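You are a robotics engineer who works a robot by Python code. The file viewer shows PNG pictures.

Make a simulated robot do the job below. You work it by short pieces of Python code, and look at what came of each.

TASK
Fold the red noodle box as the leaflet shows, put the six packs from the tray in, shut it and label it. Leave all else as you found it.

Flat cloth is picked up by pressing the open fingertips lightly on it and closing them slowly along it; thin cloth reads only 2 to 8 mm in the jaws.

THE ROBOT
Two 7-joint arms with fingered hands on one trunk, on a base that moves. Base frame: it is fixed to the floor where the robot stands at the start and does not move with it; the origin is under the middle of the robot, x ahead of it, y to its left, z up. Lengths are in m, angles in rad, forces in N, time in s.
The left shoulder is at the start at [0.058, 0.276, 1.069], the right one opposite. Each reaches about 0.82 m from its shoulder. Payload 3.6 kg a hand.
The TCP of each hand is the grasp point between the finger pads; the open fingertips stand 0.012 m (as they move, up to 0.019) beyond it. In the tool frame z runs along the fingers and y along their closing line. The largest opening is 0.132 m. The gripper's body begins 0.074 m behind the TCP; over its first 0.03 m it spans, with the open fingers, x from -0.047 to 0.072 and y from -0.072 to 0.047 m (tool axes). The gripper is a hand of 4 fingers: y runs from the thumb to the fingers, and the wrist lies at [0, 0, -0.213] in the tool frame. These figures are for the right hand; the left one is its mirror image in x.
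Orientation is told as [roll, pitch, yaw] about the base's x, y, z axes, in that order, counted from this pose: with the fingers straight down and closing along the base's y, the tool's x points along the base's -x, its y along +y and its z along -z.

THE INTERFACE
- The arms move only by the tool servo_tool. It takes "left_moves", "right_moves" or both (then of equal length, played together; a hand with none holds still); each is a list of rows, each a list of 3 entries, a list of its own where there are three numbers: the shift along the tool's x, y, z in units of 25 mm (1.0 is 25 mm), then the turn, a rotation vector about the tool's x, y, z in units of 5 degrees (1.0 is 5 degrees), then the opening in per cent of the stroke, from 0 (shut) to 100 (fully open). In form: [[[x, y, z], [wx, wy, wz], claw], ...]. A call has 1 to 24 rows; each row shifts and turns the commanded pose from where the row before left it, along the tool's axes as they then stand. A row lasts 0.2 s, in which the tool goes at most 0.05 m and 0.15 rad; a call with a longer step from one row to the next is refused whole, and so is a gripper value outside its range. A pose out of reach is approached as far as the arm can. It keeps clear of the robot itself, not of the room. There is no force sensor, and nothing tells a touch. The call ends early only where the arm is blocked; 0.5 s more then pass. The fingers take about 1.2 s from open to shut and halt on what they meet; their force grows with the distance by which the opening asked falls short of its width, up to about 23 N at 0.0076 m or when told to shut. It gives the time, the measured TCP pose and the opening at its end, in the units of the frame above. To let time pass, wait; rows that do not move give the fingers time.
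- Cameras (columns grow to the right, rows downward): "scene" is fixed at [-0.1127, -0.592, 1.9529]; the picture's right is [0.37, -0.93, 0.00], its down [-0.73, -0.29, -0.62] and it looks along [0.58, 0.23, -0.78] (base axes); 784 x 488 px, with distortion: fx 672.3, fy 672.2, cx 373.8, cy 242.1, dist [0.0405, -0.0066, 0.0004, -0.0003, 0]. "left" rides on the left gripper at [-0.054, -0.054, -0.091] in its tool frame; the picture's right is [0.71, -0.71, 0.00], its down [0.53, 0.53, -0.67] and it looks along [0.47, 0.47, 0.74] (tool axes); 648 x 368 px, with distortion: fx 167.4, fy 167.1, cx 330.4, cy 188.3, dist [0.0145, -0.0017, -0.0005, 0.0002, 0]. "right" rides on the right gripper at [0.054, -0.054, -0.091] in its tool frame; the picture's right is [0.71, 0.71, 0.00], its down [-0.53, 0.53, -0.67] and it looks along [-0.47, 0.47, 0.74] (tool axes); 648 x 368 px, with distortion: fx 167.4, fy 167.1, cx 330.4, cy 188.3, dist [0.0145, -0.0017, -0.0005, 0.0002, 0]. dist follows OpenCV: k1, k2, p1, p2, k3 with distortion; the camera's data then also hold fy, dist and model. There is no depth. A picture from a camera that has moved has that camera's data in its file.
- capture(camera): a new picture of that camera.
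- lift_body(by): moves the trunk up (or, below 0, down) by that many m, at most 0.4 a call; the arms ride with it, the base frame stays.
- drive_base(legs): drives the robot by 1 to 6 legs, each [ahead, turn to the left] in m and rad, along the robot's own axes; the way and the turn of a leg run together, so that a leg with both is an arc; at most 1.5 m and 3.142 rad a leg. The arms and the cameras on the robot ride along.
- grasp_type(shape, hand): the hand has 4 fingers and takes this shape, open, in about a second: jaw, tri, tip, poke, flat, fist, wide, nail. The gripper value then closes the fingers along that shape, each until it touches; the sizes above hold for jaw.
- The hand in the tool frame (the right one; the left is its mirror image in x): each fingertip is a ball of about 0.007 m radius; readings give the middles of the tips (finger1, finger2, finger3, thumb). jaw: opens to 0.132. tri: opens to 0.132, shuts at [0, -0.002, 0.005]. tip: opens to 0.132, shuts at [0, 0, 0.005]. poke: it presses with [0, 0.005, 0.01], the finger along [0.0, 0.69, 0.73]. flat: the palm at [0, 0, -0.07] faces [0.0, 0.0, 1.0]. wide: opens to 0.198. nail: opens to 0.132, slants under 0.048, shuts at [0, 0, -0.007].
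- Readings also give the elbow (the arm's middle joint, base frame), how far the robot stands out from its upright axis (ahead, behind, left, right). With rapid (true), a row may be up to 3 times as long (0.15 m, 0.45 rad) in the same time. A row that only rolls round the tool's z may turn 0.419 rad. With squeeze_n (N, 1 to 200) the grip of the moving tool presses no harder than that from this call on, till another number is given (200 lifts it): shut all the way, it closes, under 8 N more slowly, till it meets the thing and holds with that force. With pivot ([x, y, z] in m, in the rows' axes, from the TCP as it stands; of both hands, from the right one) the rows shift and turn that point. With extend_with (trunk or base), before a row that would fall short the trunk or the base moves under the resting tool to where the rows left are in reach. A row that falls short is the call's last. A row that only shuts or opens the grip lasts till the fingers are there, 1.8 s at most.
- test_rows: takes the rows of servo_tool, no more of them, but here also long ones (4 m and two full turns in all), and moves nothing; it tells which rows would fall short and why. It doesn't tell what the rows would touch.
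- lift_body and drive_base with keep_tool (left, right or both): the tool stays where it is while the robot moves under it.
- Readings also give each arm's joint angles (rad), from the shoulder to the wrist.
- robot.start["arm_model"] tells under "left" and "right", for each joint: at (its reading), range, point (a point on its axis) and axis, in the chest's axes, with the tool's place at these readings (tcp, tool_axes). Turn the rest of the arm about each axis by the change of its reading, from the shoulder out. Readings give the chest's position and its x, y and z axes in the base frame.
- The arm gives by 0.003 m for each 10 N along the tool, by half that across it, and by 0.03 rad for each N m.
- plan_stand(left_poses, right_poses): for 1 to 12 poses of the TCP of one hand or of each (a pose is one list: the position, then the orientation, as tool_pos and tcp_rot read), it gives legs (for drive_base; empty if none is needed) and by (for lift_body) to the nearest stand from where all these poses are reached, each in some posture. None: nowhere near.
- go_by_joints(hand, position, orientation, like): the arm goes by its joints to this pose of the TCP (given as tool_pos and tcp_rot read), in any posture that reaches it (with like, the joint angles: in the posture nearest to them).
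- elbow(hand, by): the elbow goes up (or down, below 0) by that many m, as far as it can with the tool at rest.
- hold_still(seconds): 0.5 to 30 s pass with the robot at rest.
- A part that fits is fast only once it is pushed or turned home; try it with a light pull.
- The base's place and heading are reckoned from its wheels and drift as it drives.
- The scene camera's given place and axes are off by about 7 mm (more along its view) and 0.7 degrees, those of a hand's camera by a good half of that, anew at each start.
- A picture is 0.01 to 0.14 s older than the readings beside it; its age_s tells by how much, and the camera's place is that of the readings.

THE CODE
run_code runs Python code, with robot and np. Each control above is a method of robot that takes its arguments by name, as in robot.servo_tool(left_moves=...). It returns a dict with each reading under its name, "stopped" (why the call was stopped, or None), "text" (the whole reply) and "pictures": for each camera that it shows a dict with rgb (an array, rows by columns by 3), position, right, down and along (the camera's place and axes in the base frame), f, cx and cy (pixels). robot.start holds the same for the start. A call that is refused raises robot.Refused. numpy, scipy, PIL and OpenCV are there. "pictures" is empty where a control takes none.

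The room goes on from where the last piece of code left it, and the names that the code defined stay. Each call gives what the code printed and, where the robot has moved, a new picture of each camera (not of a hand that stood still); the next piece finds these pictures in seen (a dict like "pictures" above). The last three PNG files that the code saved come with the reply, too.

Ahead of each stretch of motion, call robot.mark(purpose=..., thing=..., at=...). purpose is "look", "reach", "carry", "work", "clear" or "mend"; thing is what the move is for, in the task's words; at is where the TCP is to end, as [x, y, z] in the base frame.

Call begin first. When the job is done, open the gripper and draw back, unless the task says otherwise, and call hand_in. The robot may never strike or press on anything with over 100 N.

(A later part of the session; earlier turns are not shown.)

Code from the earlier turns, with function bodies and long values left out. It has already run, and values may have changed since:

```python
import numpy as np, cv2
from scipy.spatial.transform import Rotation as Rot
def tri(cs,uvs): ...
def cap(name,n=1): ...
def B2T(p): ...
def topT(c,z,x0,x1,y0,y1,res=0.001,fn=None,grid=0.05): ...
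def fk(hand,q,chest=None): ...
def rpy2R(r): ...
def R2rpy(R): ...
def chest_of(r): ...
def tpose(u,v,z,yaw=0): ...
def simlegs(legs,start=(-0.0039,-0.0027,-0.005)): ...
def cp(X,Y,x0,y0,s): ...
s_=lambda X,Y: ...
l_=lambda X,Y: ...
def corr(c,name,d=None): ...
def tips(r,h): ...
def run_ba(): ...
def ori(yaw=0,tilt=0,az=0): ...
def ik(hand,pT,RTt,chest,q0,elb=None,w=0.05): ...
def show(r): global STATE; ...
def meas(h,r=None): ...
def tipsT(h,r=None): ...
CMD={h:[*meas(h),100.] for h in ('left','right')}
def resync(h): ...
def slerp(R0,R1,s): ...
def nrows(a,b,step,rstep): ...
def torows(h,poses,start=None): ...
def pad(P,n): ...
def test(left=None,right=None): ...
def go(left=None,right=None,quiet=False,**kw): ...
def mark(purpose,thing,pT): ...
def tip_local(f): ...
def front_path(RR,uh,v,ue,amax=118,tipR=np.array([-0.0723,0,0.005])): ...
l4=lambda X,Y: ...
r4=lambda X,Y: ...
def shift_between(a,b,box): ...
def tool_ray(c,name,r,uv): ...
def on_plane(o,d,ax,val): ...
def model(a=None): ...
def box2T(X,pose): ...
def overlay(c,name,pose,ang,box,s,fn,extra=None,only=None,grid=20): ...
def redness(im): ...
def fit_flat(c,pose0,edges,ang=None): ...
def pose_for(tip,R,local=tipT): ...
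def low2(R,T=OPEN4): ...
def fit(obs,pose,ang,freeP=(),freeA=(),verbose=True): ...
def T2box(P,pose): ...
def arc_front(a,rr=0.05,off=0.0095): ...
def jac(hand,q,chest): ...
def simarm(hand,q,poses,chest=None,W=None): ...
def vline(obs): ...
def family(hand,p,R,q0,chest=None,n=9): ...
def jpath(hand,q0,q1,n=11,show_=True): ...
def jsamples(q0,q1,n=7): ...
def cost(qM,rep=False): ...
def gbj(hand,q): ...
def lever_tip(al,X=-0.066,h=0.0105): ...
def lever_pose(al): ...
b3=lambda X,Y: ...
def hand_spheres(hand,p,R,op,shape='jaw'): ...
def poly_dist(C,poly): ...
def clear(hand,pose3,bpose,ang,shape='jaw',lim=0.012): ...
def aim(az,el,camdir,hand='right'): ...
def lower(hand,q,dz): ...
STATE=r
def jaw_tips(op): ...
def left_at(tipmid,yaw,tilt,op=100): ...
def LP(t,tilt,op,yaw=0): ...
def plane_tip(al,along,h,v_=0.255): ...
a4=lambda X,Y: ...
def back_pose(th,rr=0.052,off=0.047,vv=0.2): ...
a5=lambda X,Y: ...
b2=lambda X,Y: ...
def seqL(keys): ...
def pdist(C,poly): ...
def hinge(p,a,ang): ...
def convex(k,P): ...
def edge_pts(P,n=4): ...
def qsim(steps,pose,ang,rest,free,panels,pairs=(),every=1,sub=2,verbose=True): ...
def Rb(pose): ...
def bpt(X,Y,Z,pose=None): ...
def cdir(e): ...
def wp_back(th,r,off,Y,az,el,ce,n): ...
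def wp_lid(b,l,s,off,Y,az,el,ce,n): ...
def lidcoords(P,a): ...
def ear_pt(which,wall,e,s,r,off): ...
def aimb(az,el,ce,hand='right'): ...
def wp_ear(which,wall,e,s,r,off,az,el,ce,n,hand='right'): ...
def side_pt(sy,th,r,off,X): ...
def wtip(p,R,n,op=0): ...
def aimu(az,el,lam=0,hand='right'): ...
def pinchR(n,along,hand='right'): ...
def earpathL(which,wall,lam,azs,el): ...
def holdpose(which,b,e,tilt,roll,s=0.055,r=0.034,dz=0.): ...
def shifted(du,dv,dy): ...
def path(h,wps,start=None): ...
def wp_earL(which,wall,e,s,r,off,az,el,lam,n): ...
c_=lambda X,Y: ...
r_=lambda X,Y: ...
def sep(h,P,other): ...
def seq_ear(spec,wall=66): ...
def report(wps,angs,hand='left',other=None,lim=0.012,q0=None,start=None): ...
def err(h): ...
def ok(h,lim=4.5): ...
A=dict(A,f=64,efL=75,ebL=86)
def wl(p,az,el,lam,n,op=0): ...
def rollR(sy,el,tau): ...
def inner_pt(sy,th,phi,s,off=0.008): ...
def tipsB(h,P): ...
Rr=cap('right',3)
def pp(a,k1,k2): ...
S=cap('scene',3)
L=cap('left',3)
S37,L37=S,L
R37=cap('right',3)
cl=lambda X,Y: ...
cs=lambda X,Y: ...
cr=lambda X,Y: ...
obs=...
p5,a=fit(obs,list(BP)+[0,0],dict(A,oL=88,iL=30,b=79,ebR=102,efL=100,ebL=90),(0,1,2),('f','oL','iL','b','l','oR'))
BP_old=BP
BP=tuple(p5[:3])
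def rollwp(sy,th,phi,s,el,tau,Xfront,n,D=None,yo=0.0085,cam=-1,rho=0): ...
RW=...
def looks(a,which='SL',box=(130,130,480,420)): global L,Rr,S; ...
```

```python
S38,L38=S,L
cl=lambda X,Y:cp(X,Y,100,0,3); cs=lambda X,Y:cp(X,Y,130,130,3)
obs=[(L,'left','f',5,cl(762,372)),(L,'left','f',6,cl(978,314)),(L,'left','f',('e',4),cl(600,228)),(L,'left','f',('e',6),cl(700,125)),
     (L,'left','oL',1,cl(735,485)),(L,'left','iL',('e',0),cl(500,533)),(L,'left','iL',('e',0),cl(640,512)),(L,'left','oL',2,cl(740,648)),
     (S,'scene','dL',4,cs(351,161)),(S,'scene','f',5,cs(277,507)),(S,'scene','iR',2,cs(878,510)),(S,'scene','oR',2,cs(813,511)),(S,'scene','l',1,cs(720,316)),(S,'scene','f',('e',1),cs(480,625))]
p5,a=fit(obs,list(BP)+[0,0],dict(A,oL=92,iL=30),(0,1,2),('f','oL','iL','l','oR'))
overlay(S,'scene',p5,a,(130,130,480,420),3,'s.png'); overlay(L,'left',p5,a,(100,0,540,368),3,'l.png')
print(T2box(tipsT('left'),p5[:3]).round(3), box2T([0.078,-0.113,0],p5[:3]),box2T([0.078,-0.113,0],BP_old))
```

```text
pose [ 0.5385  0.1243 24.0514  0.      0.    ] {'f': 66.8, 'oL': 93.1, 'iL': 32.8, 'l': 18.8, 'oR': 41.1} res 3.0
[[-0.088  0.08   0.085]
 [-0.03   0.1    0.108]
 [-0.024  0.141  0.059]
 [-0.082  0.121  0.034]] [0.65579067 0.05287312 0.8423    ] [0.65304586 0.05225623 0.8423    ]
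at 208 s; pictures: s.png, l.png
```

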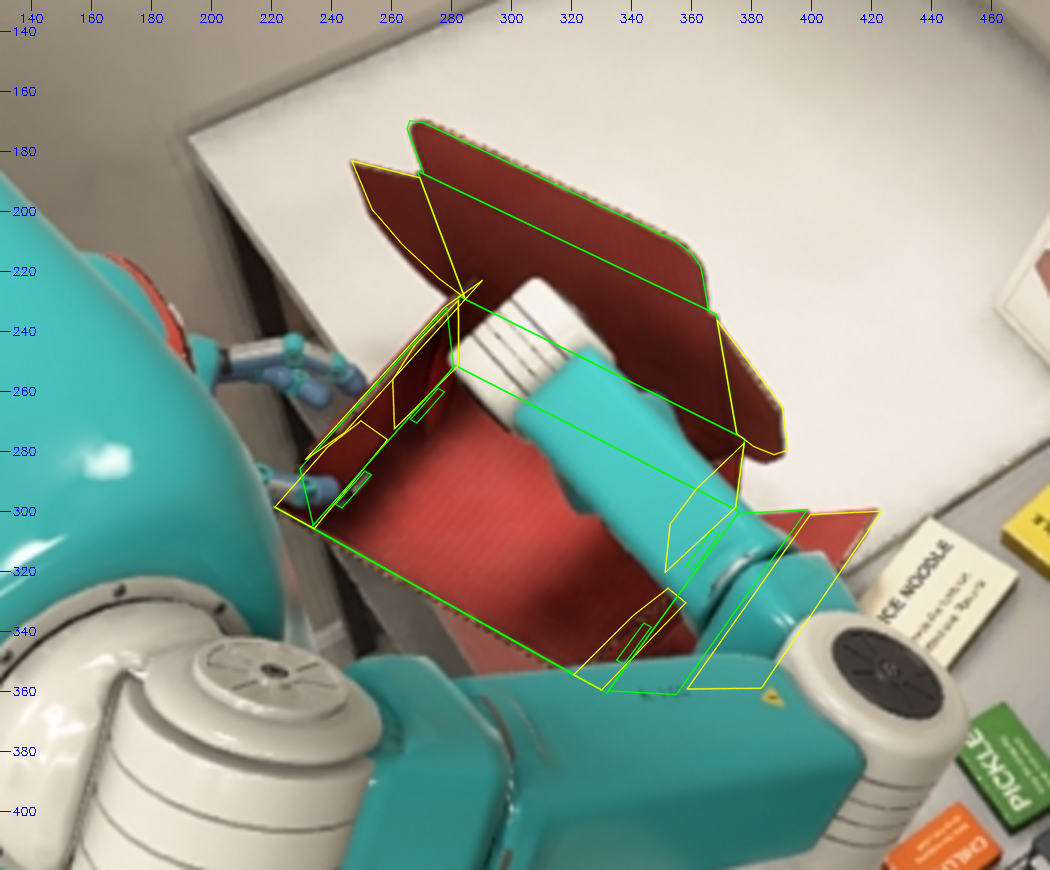

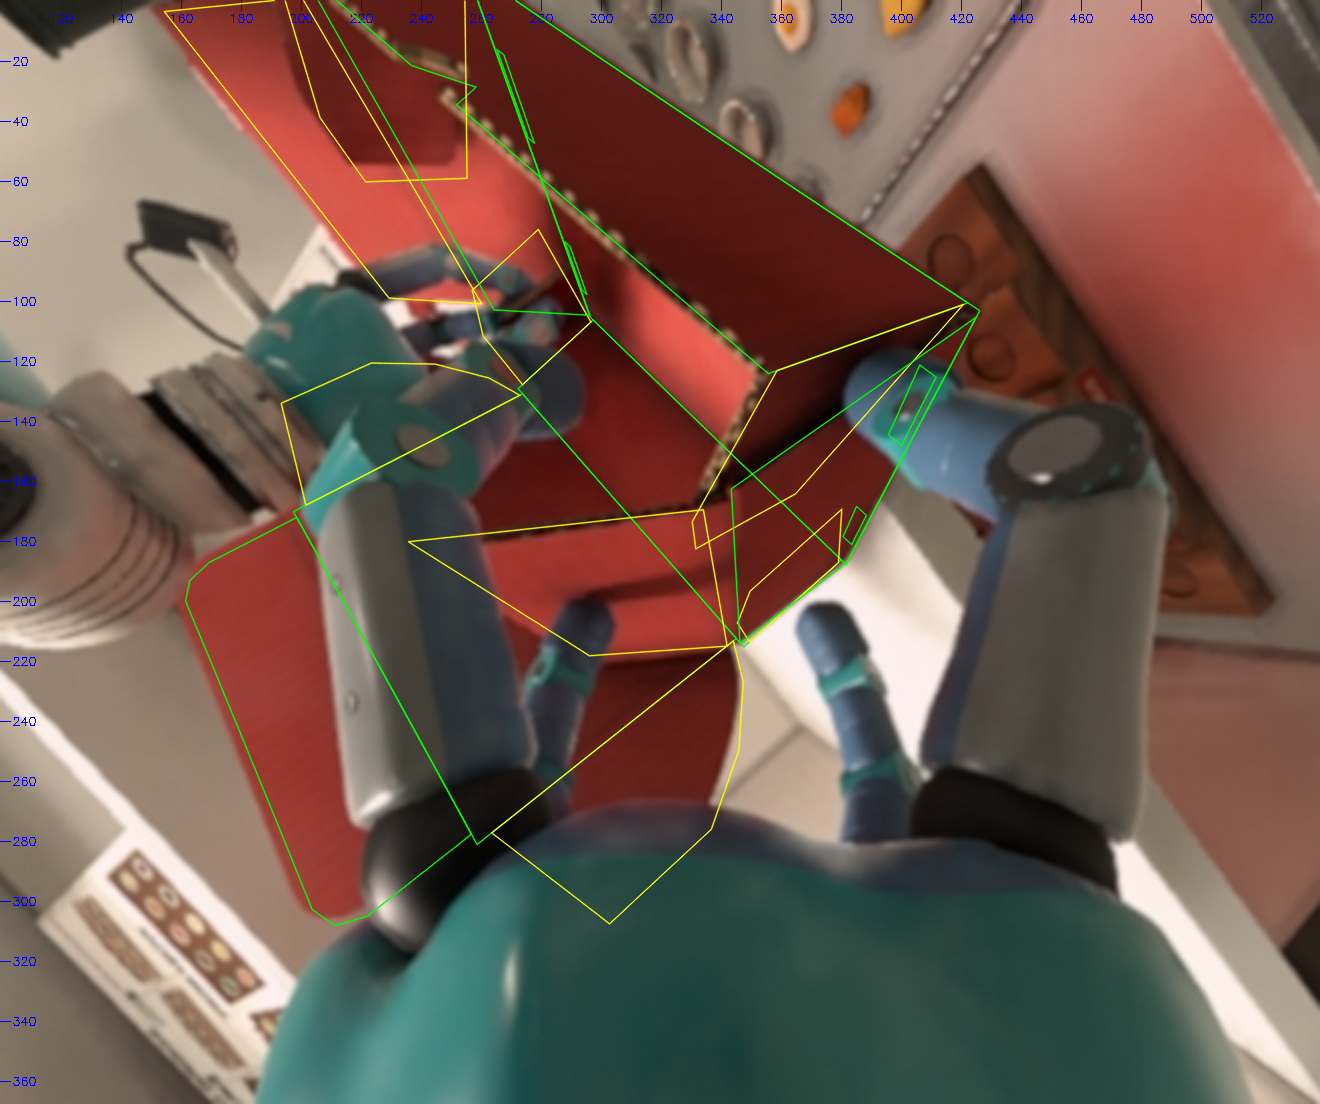

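```python
BP=tuple(p5[:3]); A.update(f=66,oL=93,iL=33,l=18.5,oR=41,efL=103,ebL=108,ebR=115)
def diagwp(h,t_bi,t_lf,apref,n,pose=None):
    """pose from the back-inner tip and the front-outer tip (box frame) and a preferred hand axis"""
    t_bi,t_lf=np.array(t_bi,float),np.array(t_lf,float); d=t_lf-t_bi; Ld=np.linalg.norm(d); d/=Ld
    a=np.array(apref,float); a-=d*(a@d); a/=np.linalg.norm(a); d2=np.cross(a,d)
    sy=1 if h=='left' else -1
    if d2[1]*sy<0: d2=-d2
    xp=(d2-d)/2**.5; pose=pose or BP
    z=Rb(pose)@a; R=aim(np.degrees(np.arctan2(z[1],z[0])),np.degrees(-np.arcsin(z[2])),-Rb(pose)@xp,h)
    return (box2T((t_bi+t_lf)/2,pose)-R[:,2]*0.005,R,float((Ld/2-0.007)/0.066*100),n)
tb=tipsB('left',CMD['left']); a_now=Rb(BP).T@CMD['left'][1][:,2]; print(tb.round(3),a_now.round(2))
bi=tb[1]; ap=np.array([0.44,-0.72,-0.53])
SW=[diagwp('left',bi,(-0.090,0.129,0.038),a_now,1),diagwp('left',bi,(-0.109,0.125,0.041),ap,2),diagwp('left',bi,(-0.110,0.098,0.038),ap,3)]
for w in SW: print(round(w[2]),tipsB('left',w).round(3).tolist(),clear('left',w[:3],BP,A,lim=0.008))
test(path('left',SW))
```

```text
[[-0.09   0.079  0.085]
 [-0.031  0.099  0.11 ]
 [-0.024  0.142  0.059]
 [-0.083  0.122  0.034]] [ 0.46 -0.71 -0.53]
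64 [[-0.094, 0.082, 0.088], [-0.031, 0.099, 0.11], [-0.027, 0.146, 0.06], [-0.09, 0.129, 0.038]] {'iL': 'f2 4'}
71 [[-0.102, 0.076, 0.098], [-0.031, 0.099, 0.11], [-0.038, 0.149, 0.053], [-0.109, 0.125, 0.041]] {'iL': 'f2 4'}
70 [[-0.096, 0.062, 0.103], [-0.031, 0.099, 0.11], [-0.045, 0.136, 0.045], [-0.11, 0.098, 0.038]] {'f': 'f4 5', 'iL': 'f2 4'}
left 6 every row is in reach
left
at 208 s; pictures: scene
```

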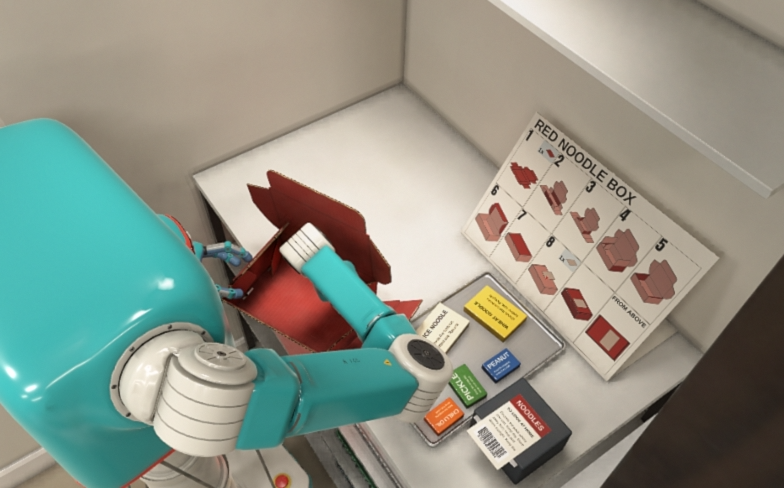

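```python
mark('mend','front wall of the box',SW[-1][0])
go(path('left',SW),None,quiet=True); ok('left'); ok('right',6)
looks(A)
print(T2box(tipsT('left'),BP).round(3))
```

```text
left err [2.9 0.4 1.3] [-0.1 -0.2  0.4]
right err [ 1.1 -1.1  2.7] [ 0.3 -0.8 -0.3]
[[-0.092  0.061  0.104]
 [-0.025  0.098  0.114]
 [-0.042  0.135  0.047]
 [-0.107  0.097  0.039]]
at 210 s; pictures: scene, left, s.png, l.png
```

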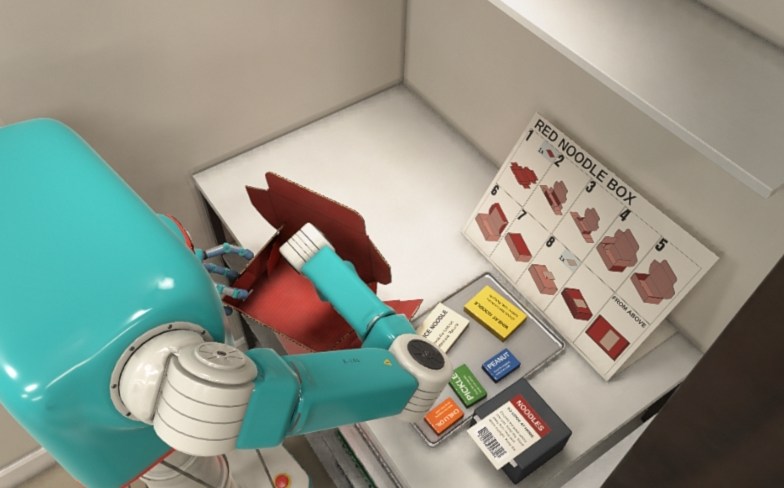

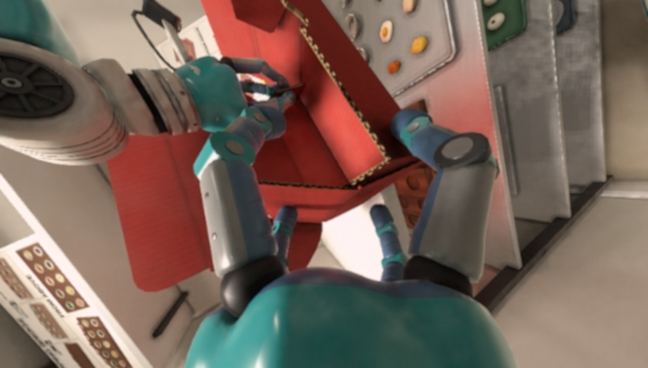

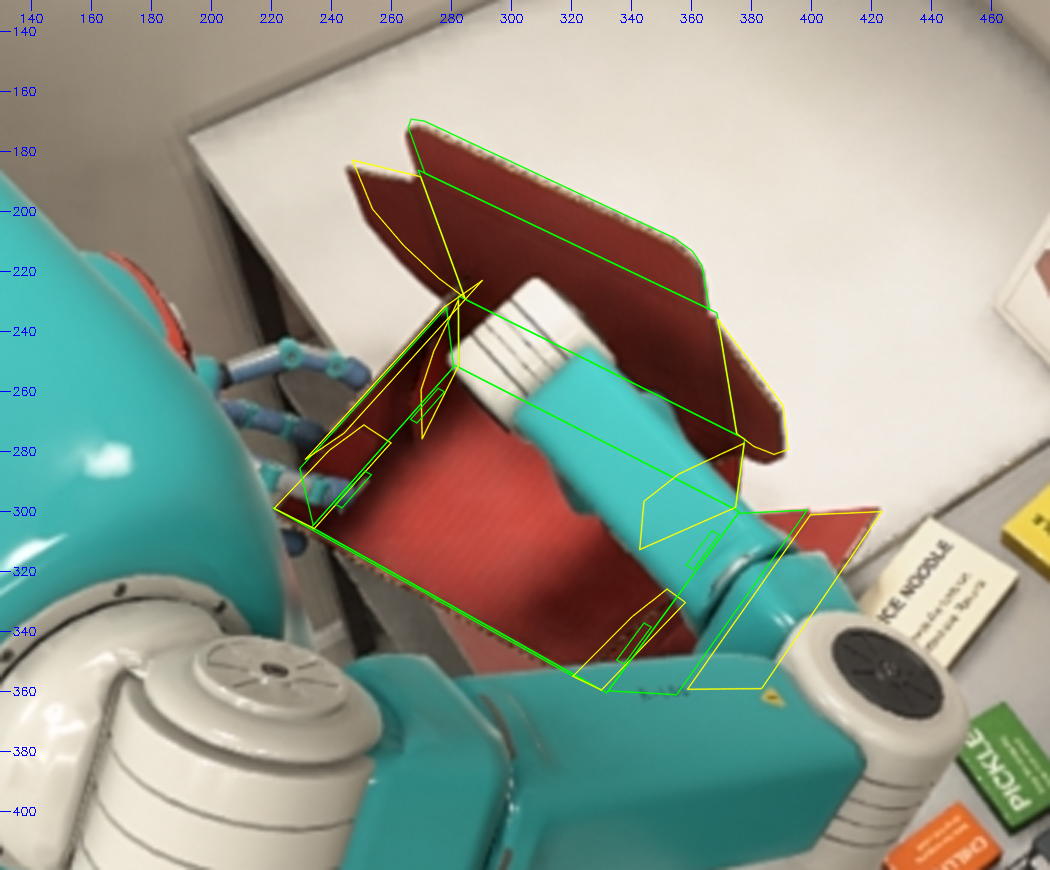

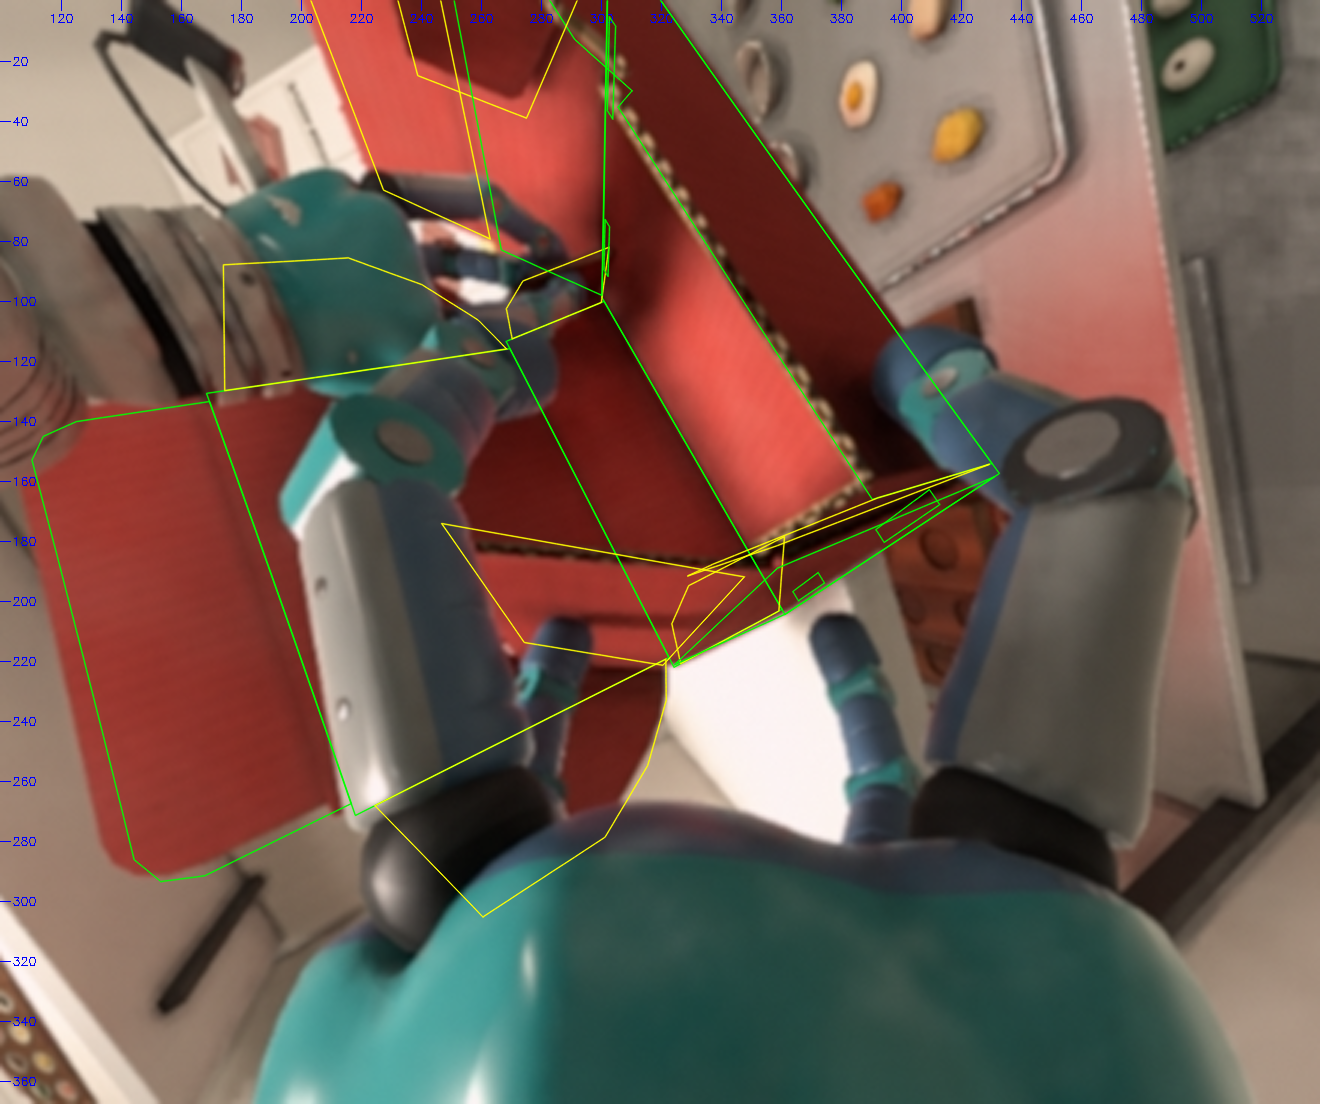

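```python
PIV=box2T([0.078,-0.113,0],BP)[:2]; PIV=(PIV+box2T([0.078,-0.113,0],BP_old)[:2])/2
def pose_at(psi):
    c=PIV-(Rot.from_euler('z',psi,degrees=True).as_matrix()@[0.078,-0.113,0])[:2]; return (c[0],c[1],psi)
Y1=[diagwp('left',(-0.030,0.095,0.109),(-0.088,0.099,0.037),ap,3,pose_at(24)),diagwp('left',(-0.031,0.090,0.108),(-0.0875,0.100,0.036),[0.5,-0.66,-0.55],4,pose_at(16))]
BP=pose_at(7); print(BP)
Y1.append(rollwp(1,90,55,0.045,43,33,-0.087,4,rho=2))
P=path('left',Y1); test(P)
mark('work','front wall of the box',Y1[-1][0])
go(path('left',Y1[:2]),None,quiet=True)
if ok('left') and ok('right',6):
    go(path('left',Y1[2:]),None,quiet=True); ok('left'); ok('right',6)
a=dict(A,f=90,oL=90,iL=55,ebR=99,efL=95,ebL=95)
looks(a,'SLR')
print(T2box(tipsT('left'),BP).round(3))
```

```text
(np.float64(0.5632284287436187), np.float64(0.15521657719312246), 7)
left 11 every row is in reach
left 
left err [-0.9  0.9  0.5] [-0.1 -0.   0.2]
right err [ 3.1 -3.4  1.7] [ 0.3 -0.9 -0.9]
left err [-0.3 -1.1 -0.2] [-0.2  0.2  0.3]
right err [ 1.8 -1.6  0.3] [ 0.4 -0.8 -0.7]
[[-0.089  0.058  0.081]
 [-0.035  0.079  0.108]
 [-0.035  0.124  0.061]
 [-0.089  0.1    0.033]]
at 214 s; pictures: scene, left, s.png, l.png, r.png
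```

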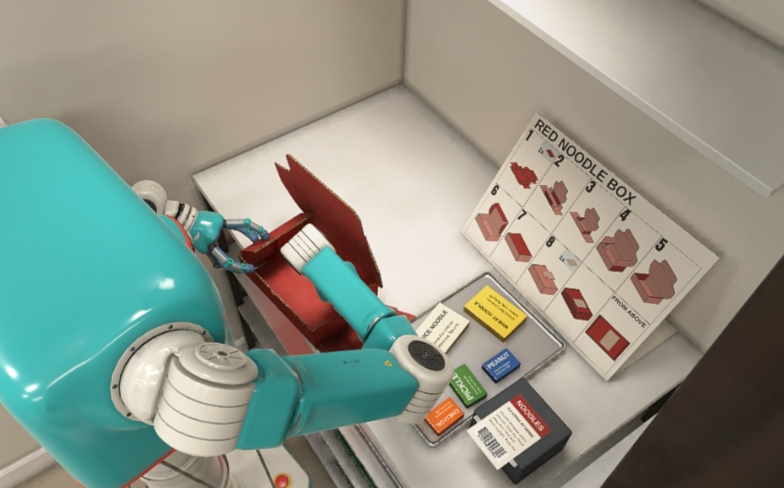

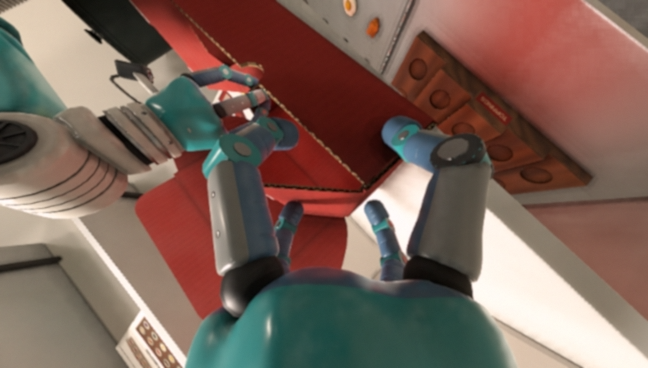

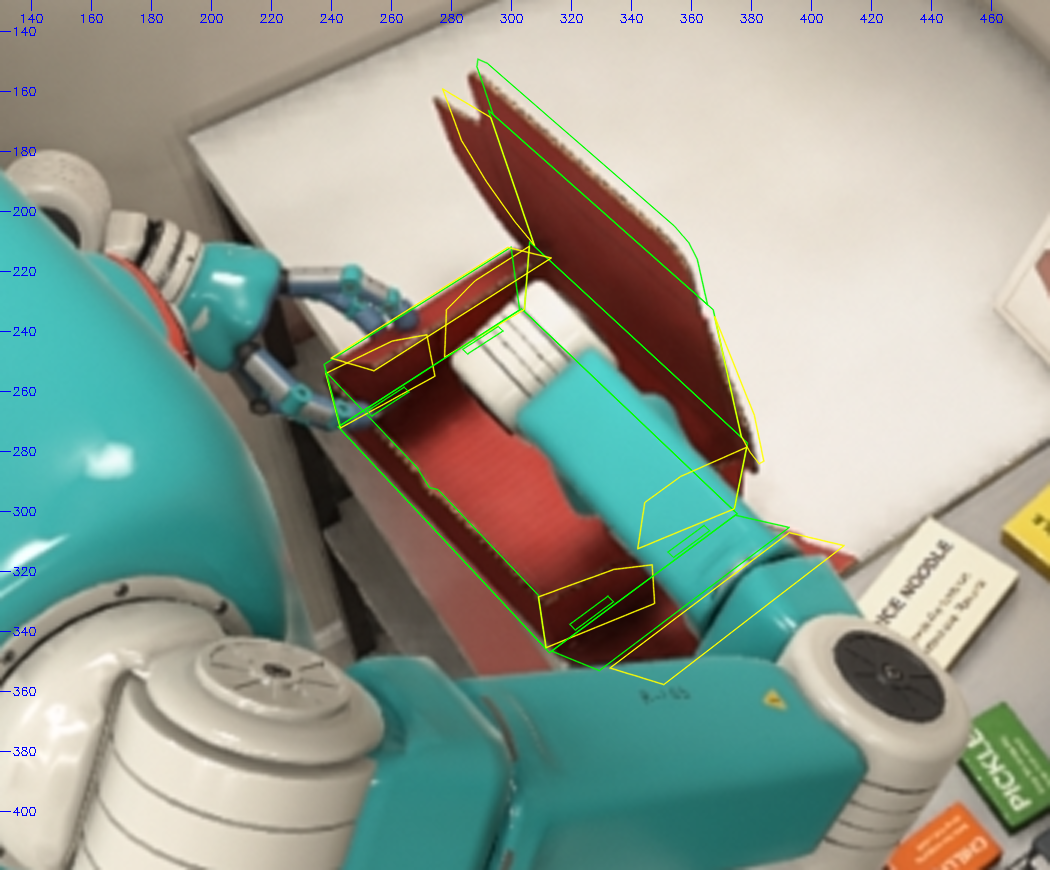

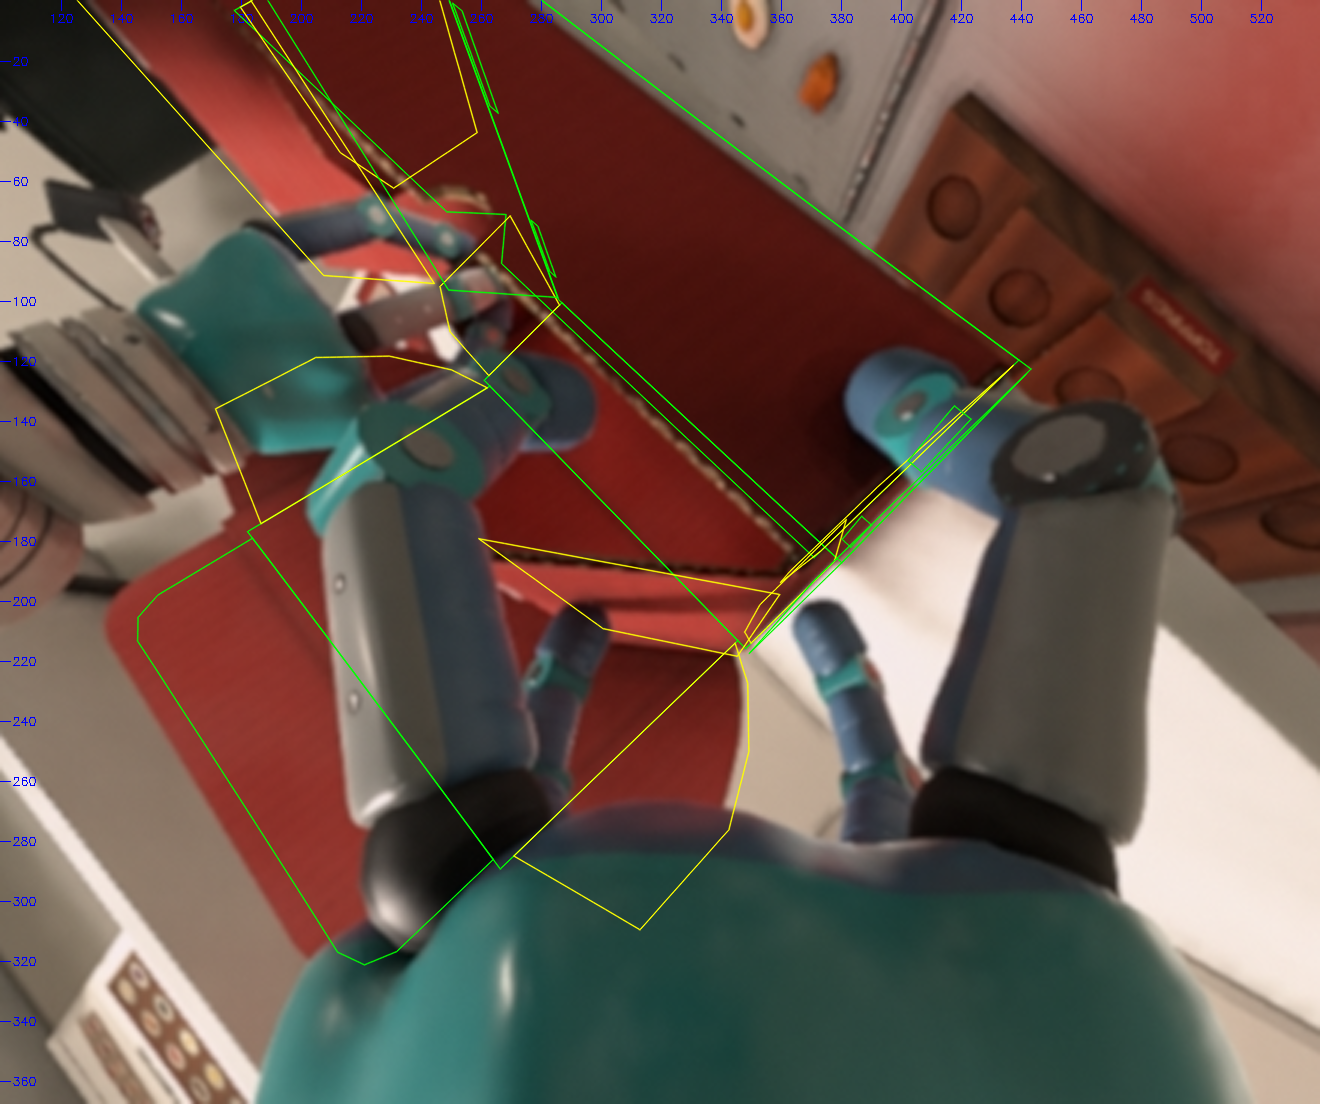

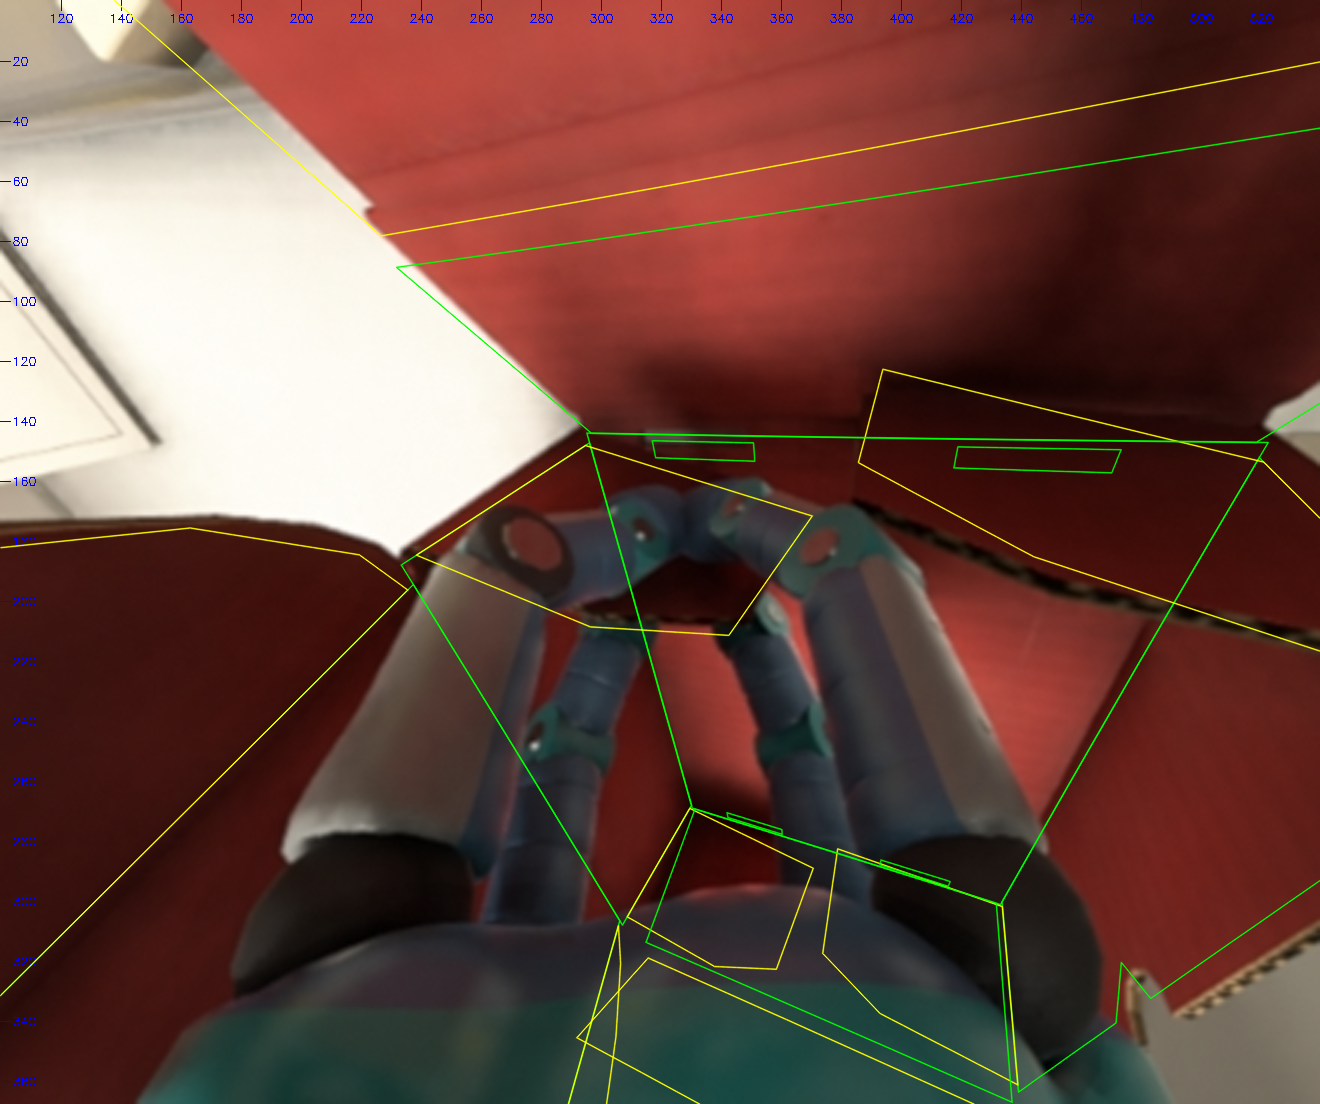

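```python
S39,L39,R39=S,L,Rr
cr=lambda X,Y:cp(X,Y,100,0,3)
obs=[(L,'left','f',5,cl(792,556)),(L,'left','f',('e',4),cl(620,382)),(L,'left','f',('e',6),cl(700,135)),(L,'left','f',('e',6),cl(950,315)),(L,'left','f',('e',1),cl(300,95)),
     (L,'left','iL',('e',0),cl(520,559)),(L,'left','iL',('e',0),cl(700,570)),(L,'left','oL',2,cl(738,650)),
     (S,'scene','dL',4,cs(434,97)),(S,'scene','iR',2,cs(856,559)),(S,'scene','f',('e',1),cs(500,557)),(S,'scene','f',('e',4),cs(400,447)),
     (Rr,'right','base',1,cr(583,425)),(Rr,'right','base',0,cr(1265,418)),(Rr,'right','b',1,cr(400,552))]
p5,a=fit(obs,list(BP)+[0,0],dict(A,f=90,oL=92,iL=50,b=83),(0,1,2),('f','oL','iL','l','oR','b'))
p5b,ab=fit(obs,list(BP)+[0,0],dict(A,f=90,oL=92,iL=50,b=83),(0,1,2,3,4),('f','oL','iL','l','oR','b'))
print(T2box(tipsT('left'),p5[:3]).round(3))
```

```text
pose [0.5653 0.1518 6.9918 0.     0.    ] {'f': 91.7, 'oL': 92.0, 'iL': 46.8, 'l': 17.6, 'oR': 37.6, 'b': 83.8} res 2.6
pose [5.646e-01 1.520e-01 7.316e+00 6.261e-01 7.000e-04] {'f': 89.8, 'oL': 92.8, 'iL': 46.3, 'l': 18.2, 'oR': 37.2, 'b': 83.5} res 1.9
[[-0.09   0.061  0.081]
 [-0.036  0.083  0.108]
 [-0.036  0.128  0.061]
 [-0.091  0.104  0.033]]
at 214 s; pictures: none, as the robot has not moved
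```

```python
BP=(0.565,0.152,7.2); A.update(f=90,b=83.5,l=18,oR=37.5,oL=92,iL=47,efL=96,ebL=96,ebR=99)
RW=[rollwp(1,90,76,0.046,55,33,-0.0895,4,rho=1),
    rollwp(1,90,95,0.046,66,28,-0.0895,3),
    rollwp(1,90,120,0.046,77,20,-0.0895,3),
    rollwp(1,90,140,0.046,86,13,-0.0895,3),
    rollwp(1,90,160,0.046,90,8,-0.0895,3)]
for w in RW: print(round(w[2]),tipsB('left',w).round(3).tolist(),sep('left',w[:3],CMD['right']))
mark('work','left inner wall of the box',RW[-1][0])
go(path('left',RW[:2]),None,quiet=True); ok('left'); ok('right',6)
looks(dict(A,oL=90,iL=95),'SL')
print(T2box(tipsT('left'),BP).round(3))
```

```text
61 [[-0.09, 0.049, 0.061], [-0.034, 0.069, 0.092], [-0.033, 0.125, 0.054], [-0.089, 0.105, 0.024]] 0.113
60 [[-0.089, 0.052, 0.048], [-0.032, 0.065, 0.076], [-0.032, 0.124, 0.05], [-0.089, 0.112, 0.022]] 0.111
53 [[-0.09, 0.062, 0.035], [-0.034, 0.067, 0.055], [-0.034, 0.124, 0.042], [-0.09, 0.12, 0.022]] 0.109
43 [[-0.09, 0.073, 0.029], [-0.04, 0.074, 0.04], [-0.04, 0.124, 0.037], [-0.09, 0.124, 0.025]] 0.097
30 [[-0.09, 0.086, 0.023], [-0.052, 0.086, 0.029], [-0.052, 0.125, 0.029], [-0.089, 0.124, 0.023]] 0.085
left err [-0.5  0.   0.6] [-0.2 -0.3  0.3]
right err [ 1.8 -1.6  0.2] [ 0.4 -0.8 -0.7]
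[[-0.089  0.052  0.047]
 [-0.033  0.065  0.078]
 [-0.032  0.126  0.05 ]
 [-0.09   0.111  0.021]]
at 215 s; pictures: scene, left, s.png, l.png
```

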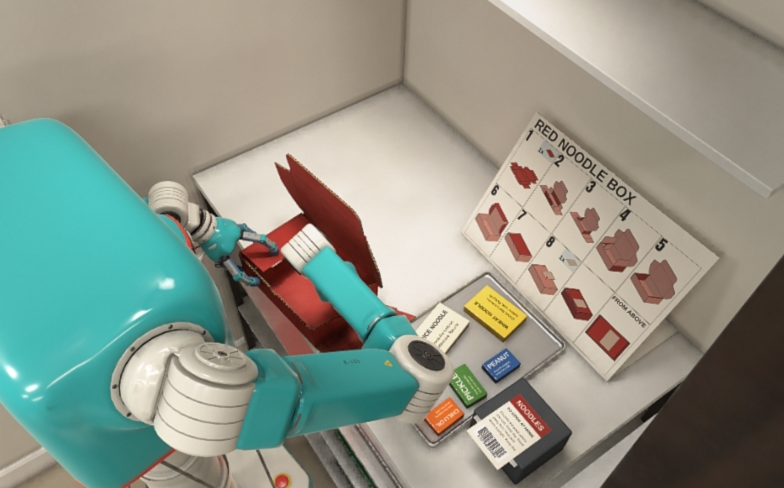

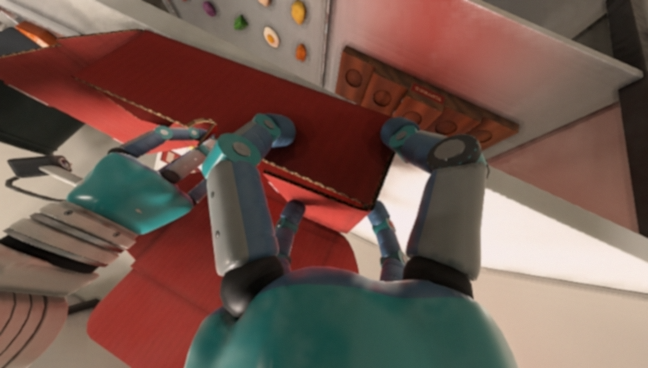

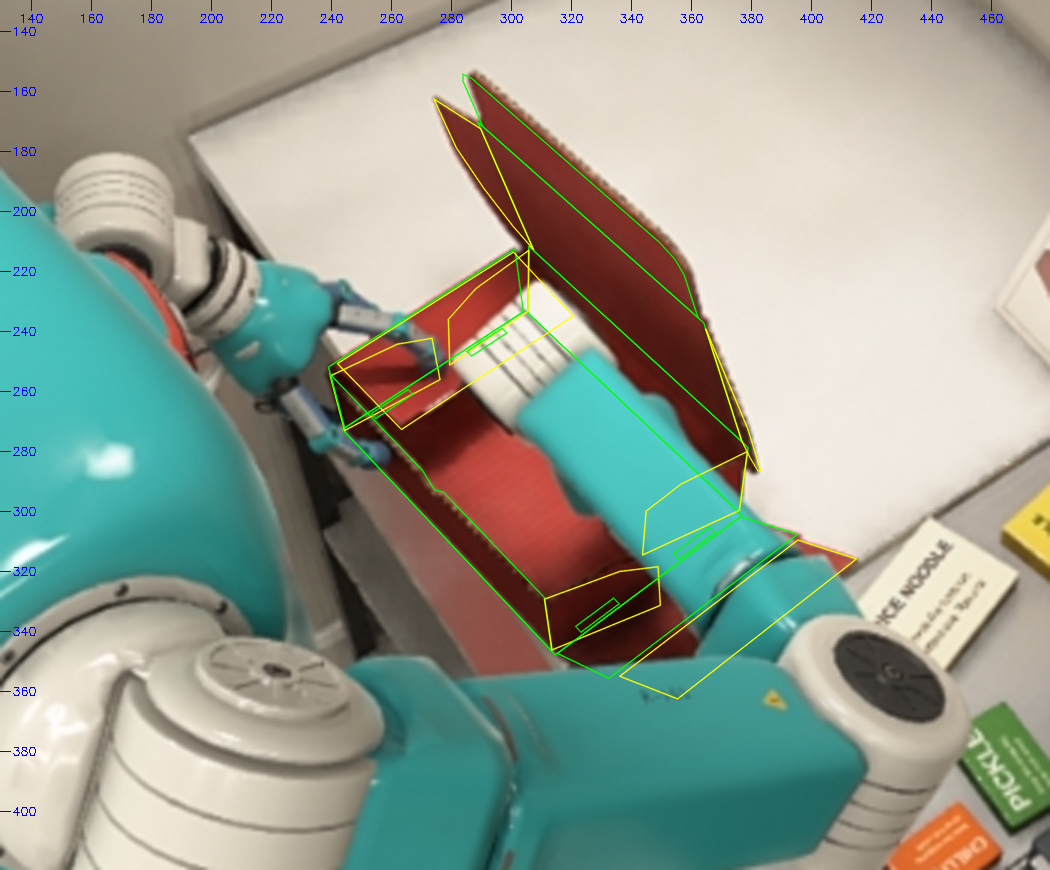

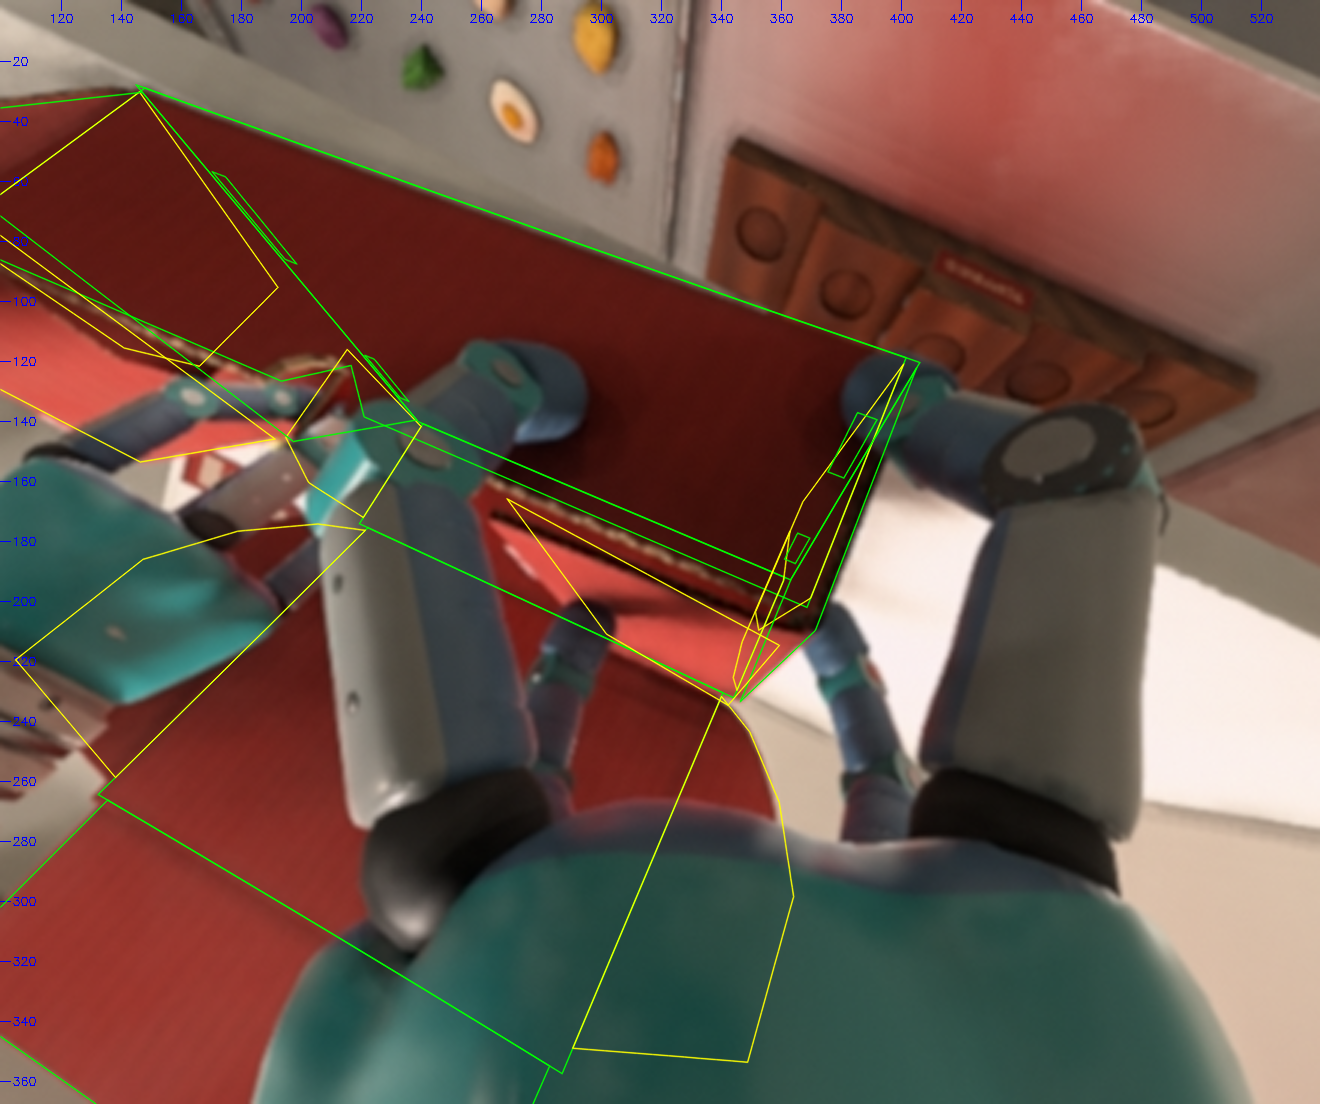

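```python
def news():
    r=STATE; keys=[k for k in r if k not in robot.start and 'allow a turn' not in k]
    for k in keys: print(k,r[k])
    extra=[l for l in r['text'].split('\n') if not any(l.startswith(k+':') for k in r)]
    if extra: print('TEXT:',extra)
go(path('left',RW[2:4]),None,quiet=True); news()
if ok('left',3.5) and ok('right',5):
    go(path('left',RW[4:]),None,quiet=True); ok('left'); ok('right',6); news()
looks(dict(A,oL=90,iL=160),'SLR')
print(T2box(tipsT('left'),BP).round(3))
```

```text
left err [ 1.6 -2.1  2.1] [-0.2 -0.3 -0.2]
right err [ 2.6 -1.5  2.4] [ 0.5 -0.7 -0.6]
left err [-0.  -1.1 -0.3] [-0.3  0.1 -0.1]
right err [ 0.1 -1.7  2.3] [ 0.6 -0.6 -0.4]
[[-0.097  0.078  0.023]
 [-0.043  0.076  0.029]
 [-0.045  0.13   0.028]
 [-0.098  0.133  0.022]]
at 226 s; pictures: scene, left, s.png, l.png, r.png
```

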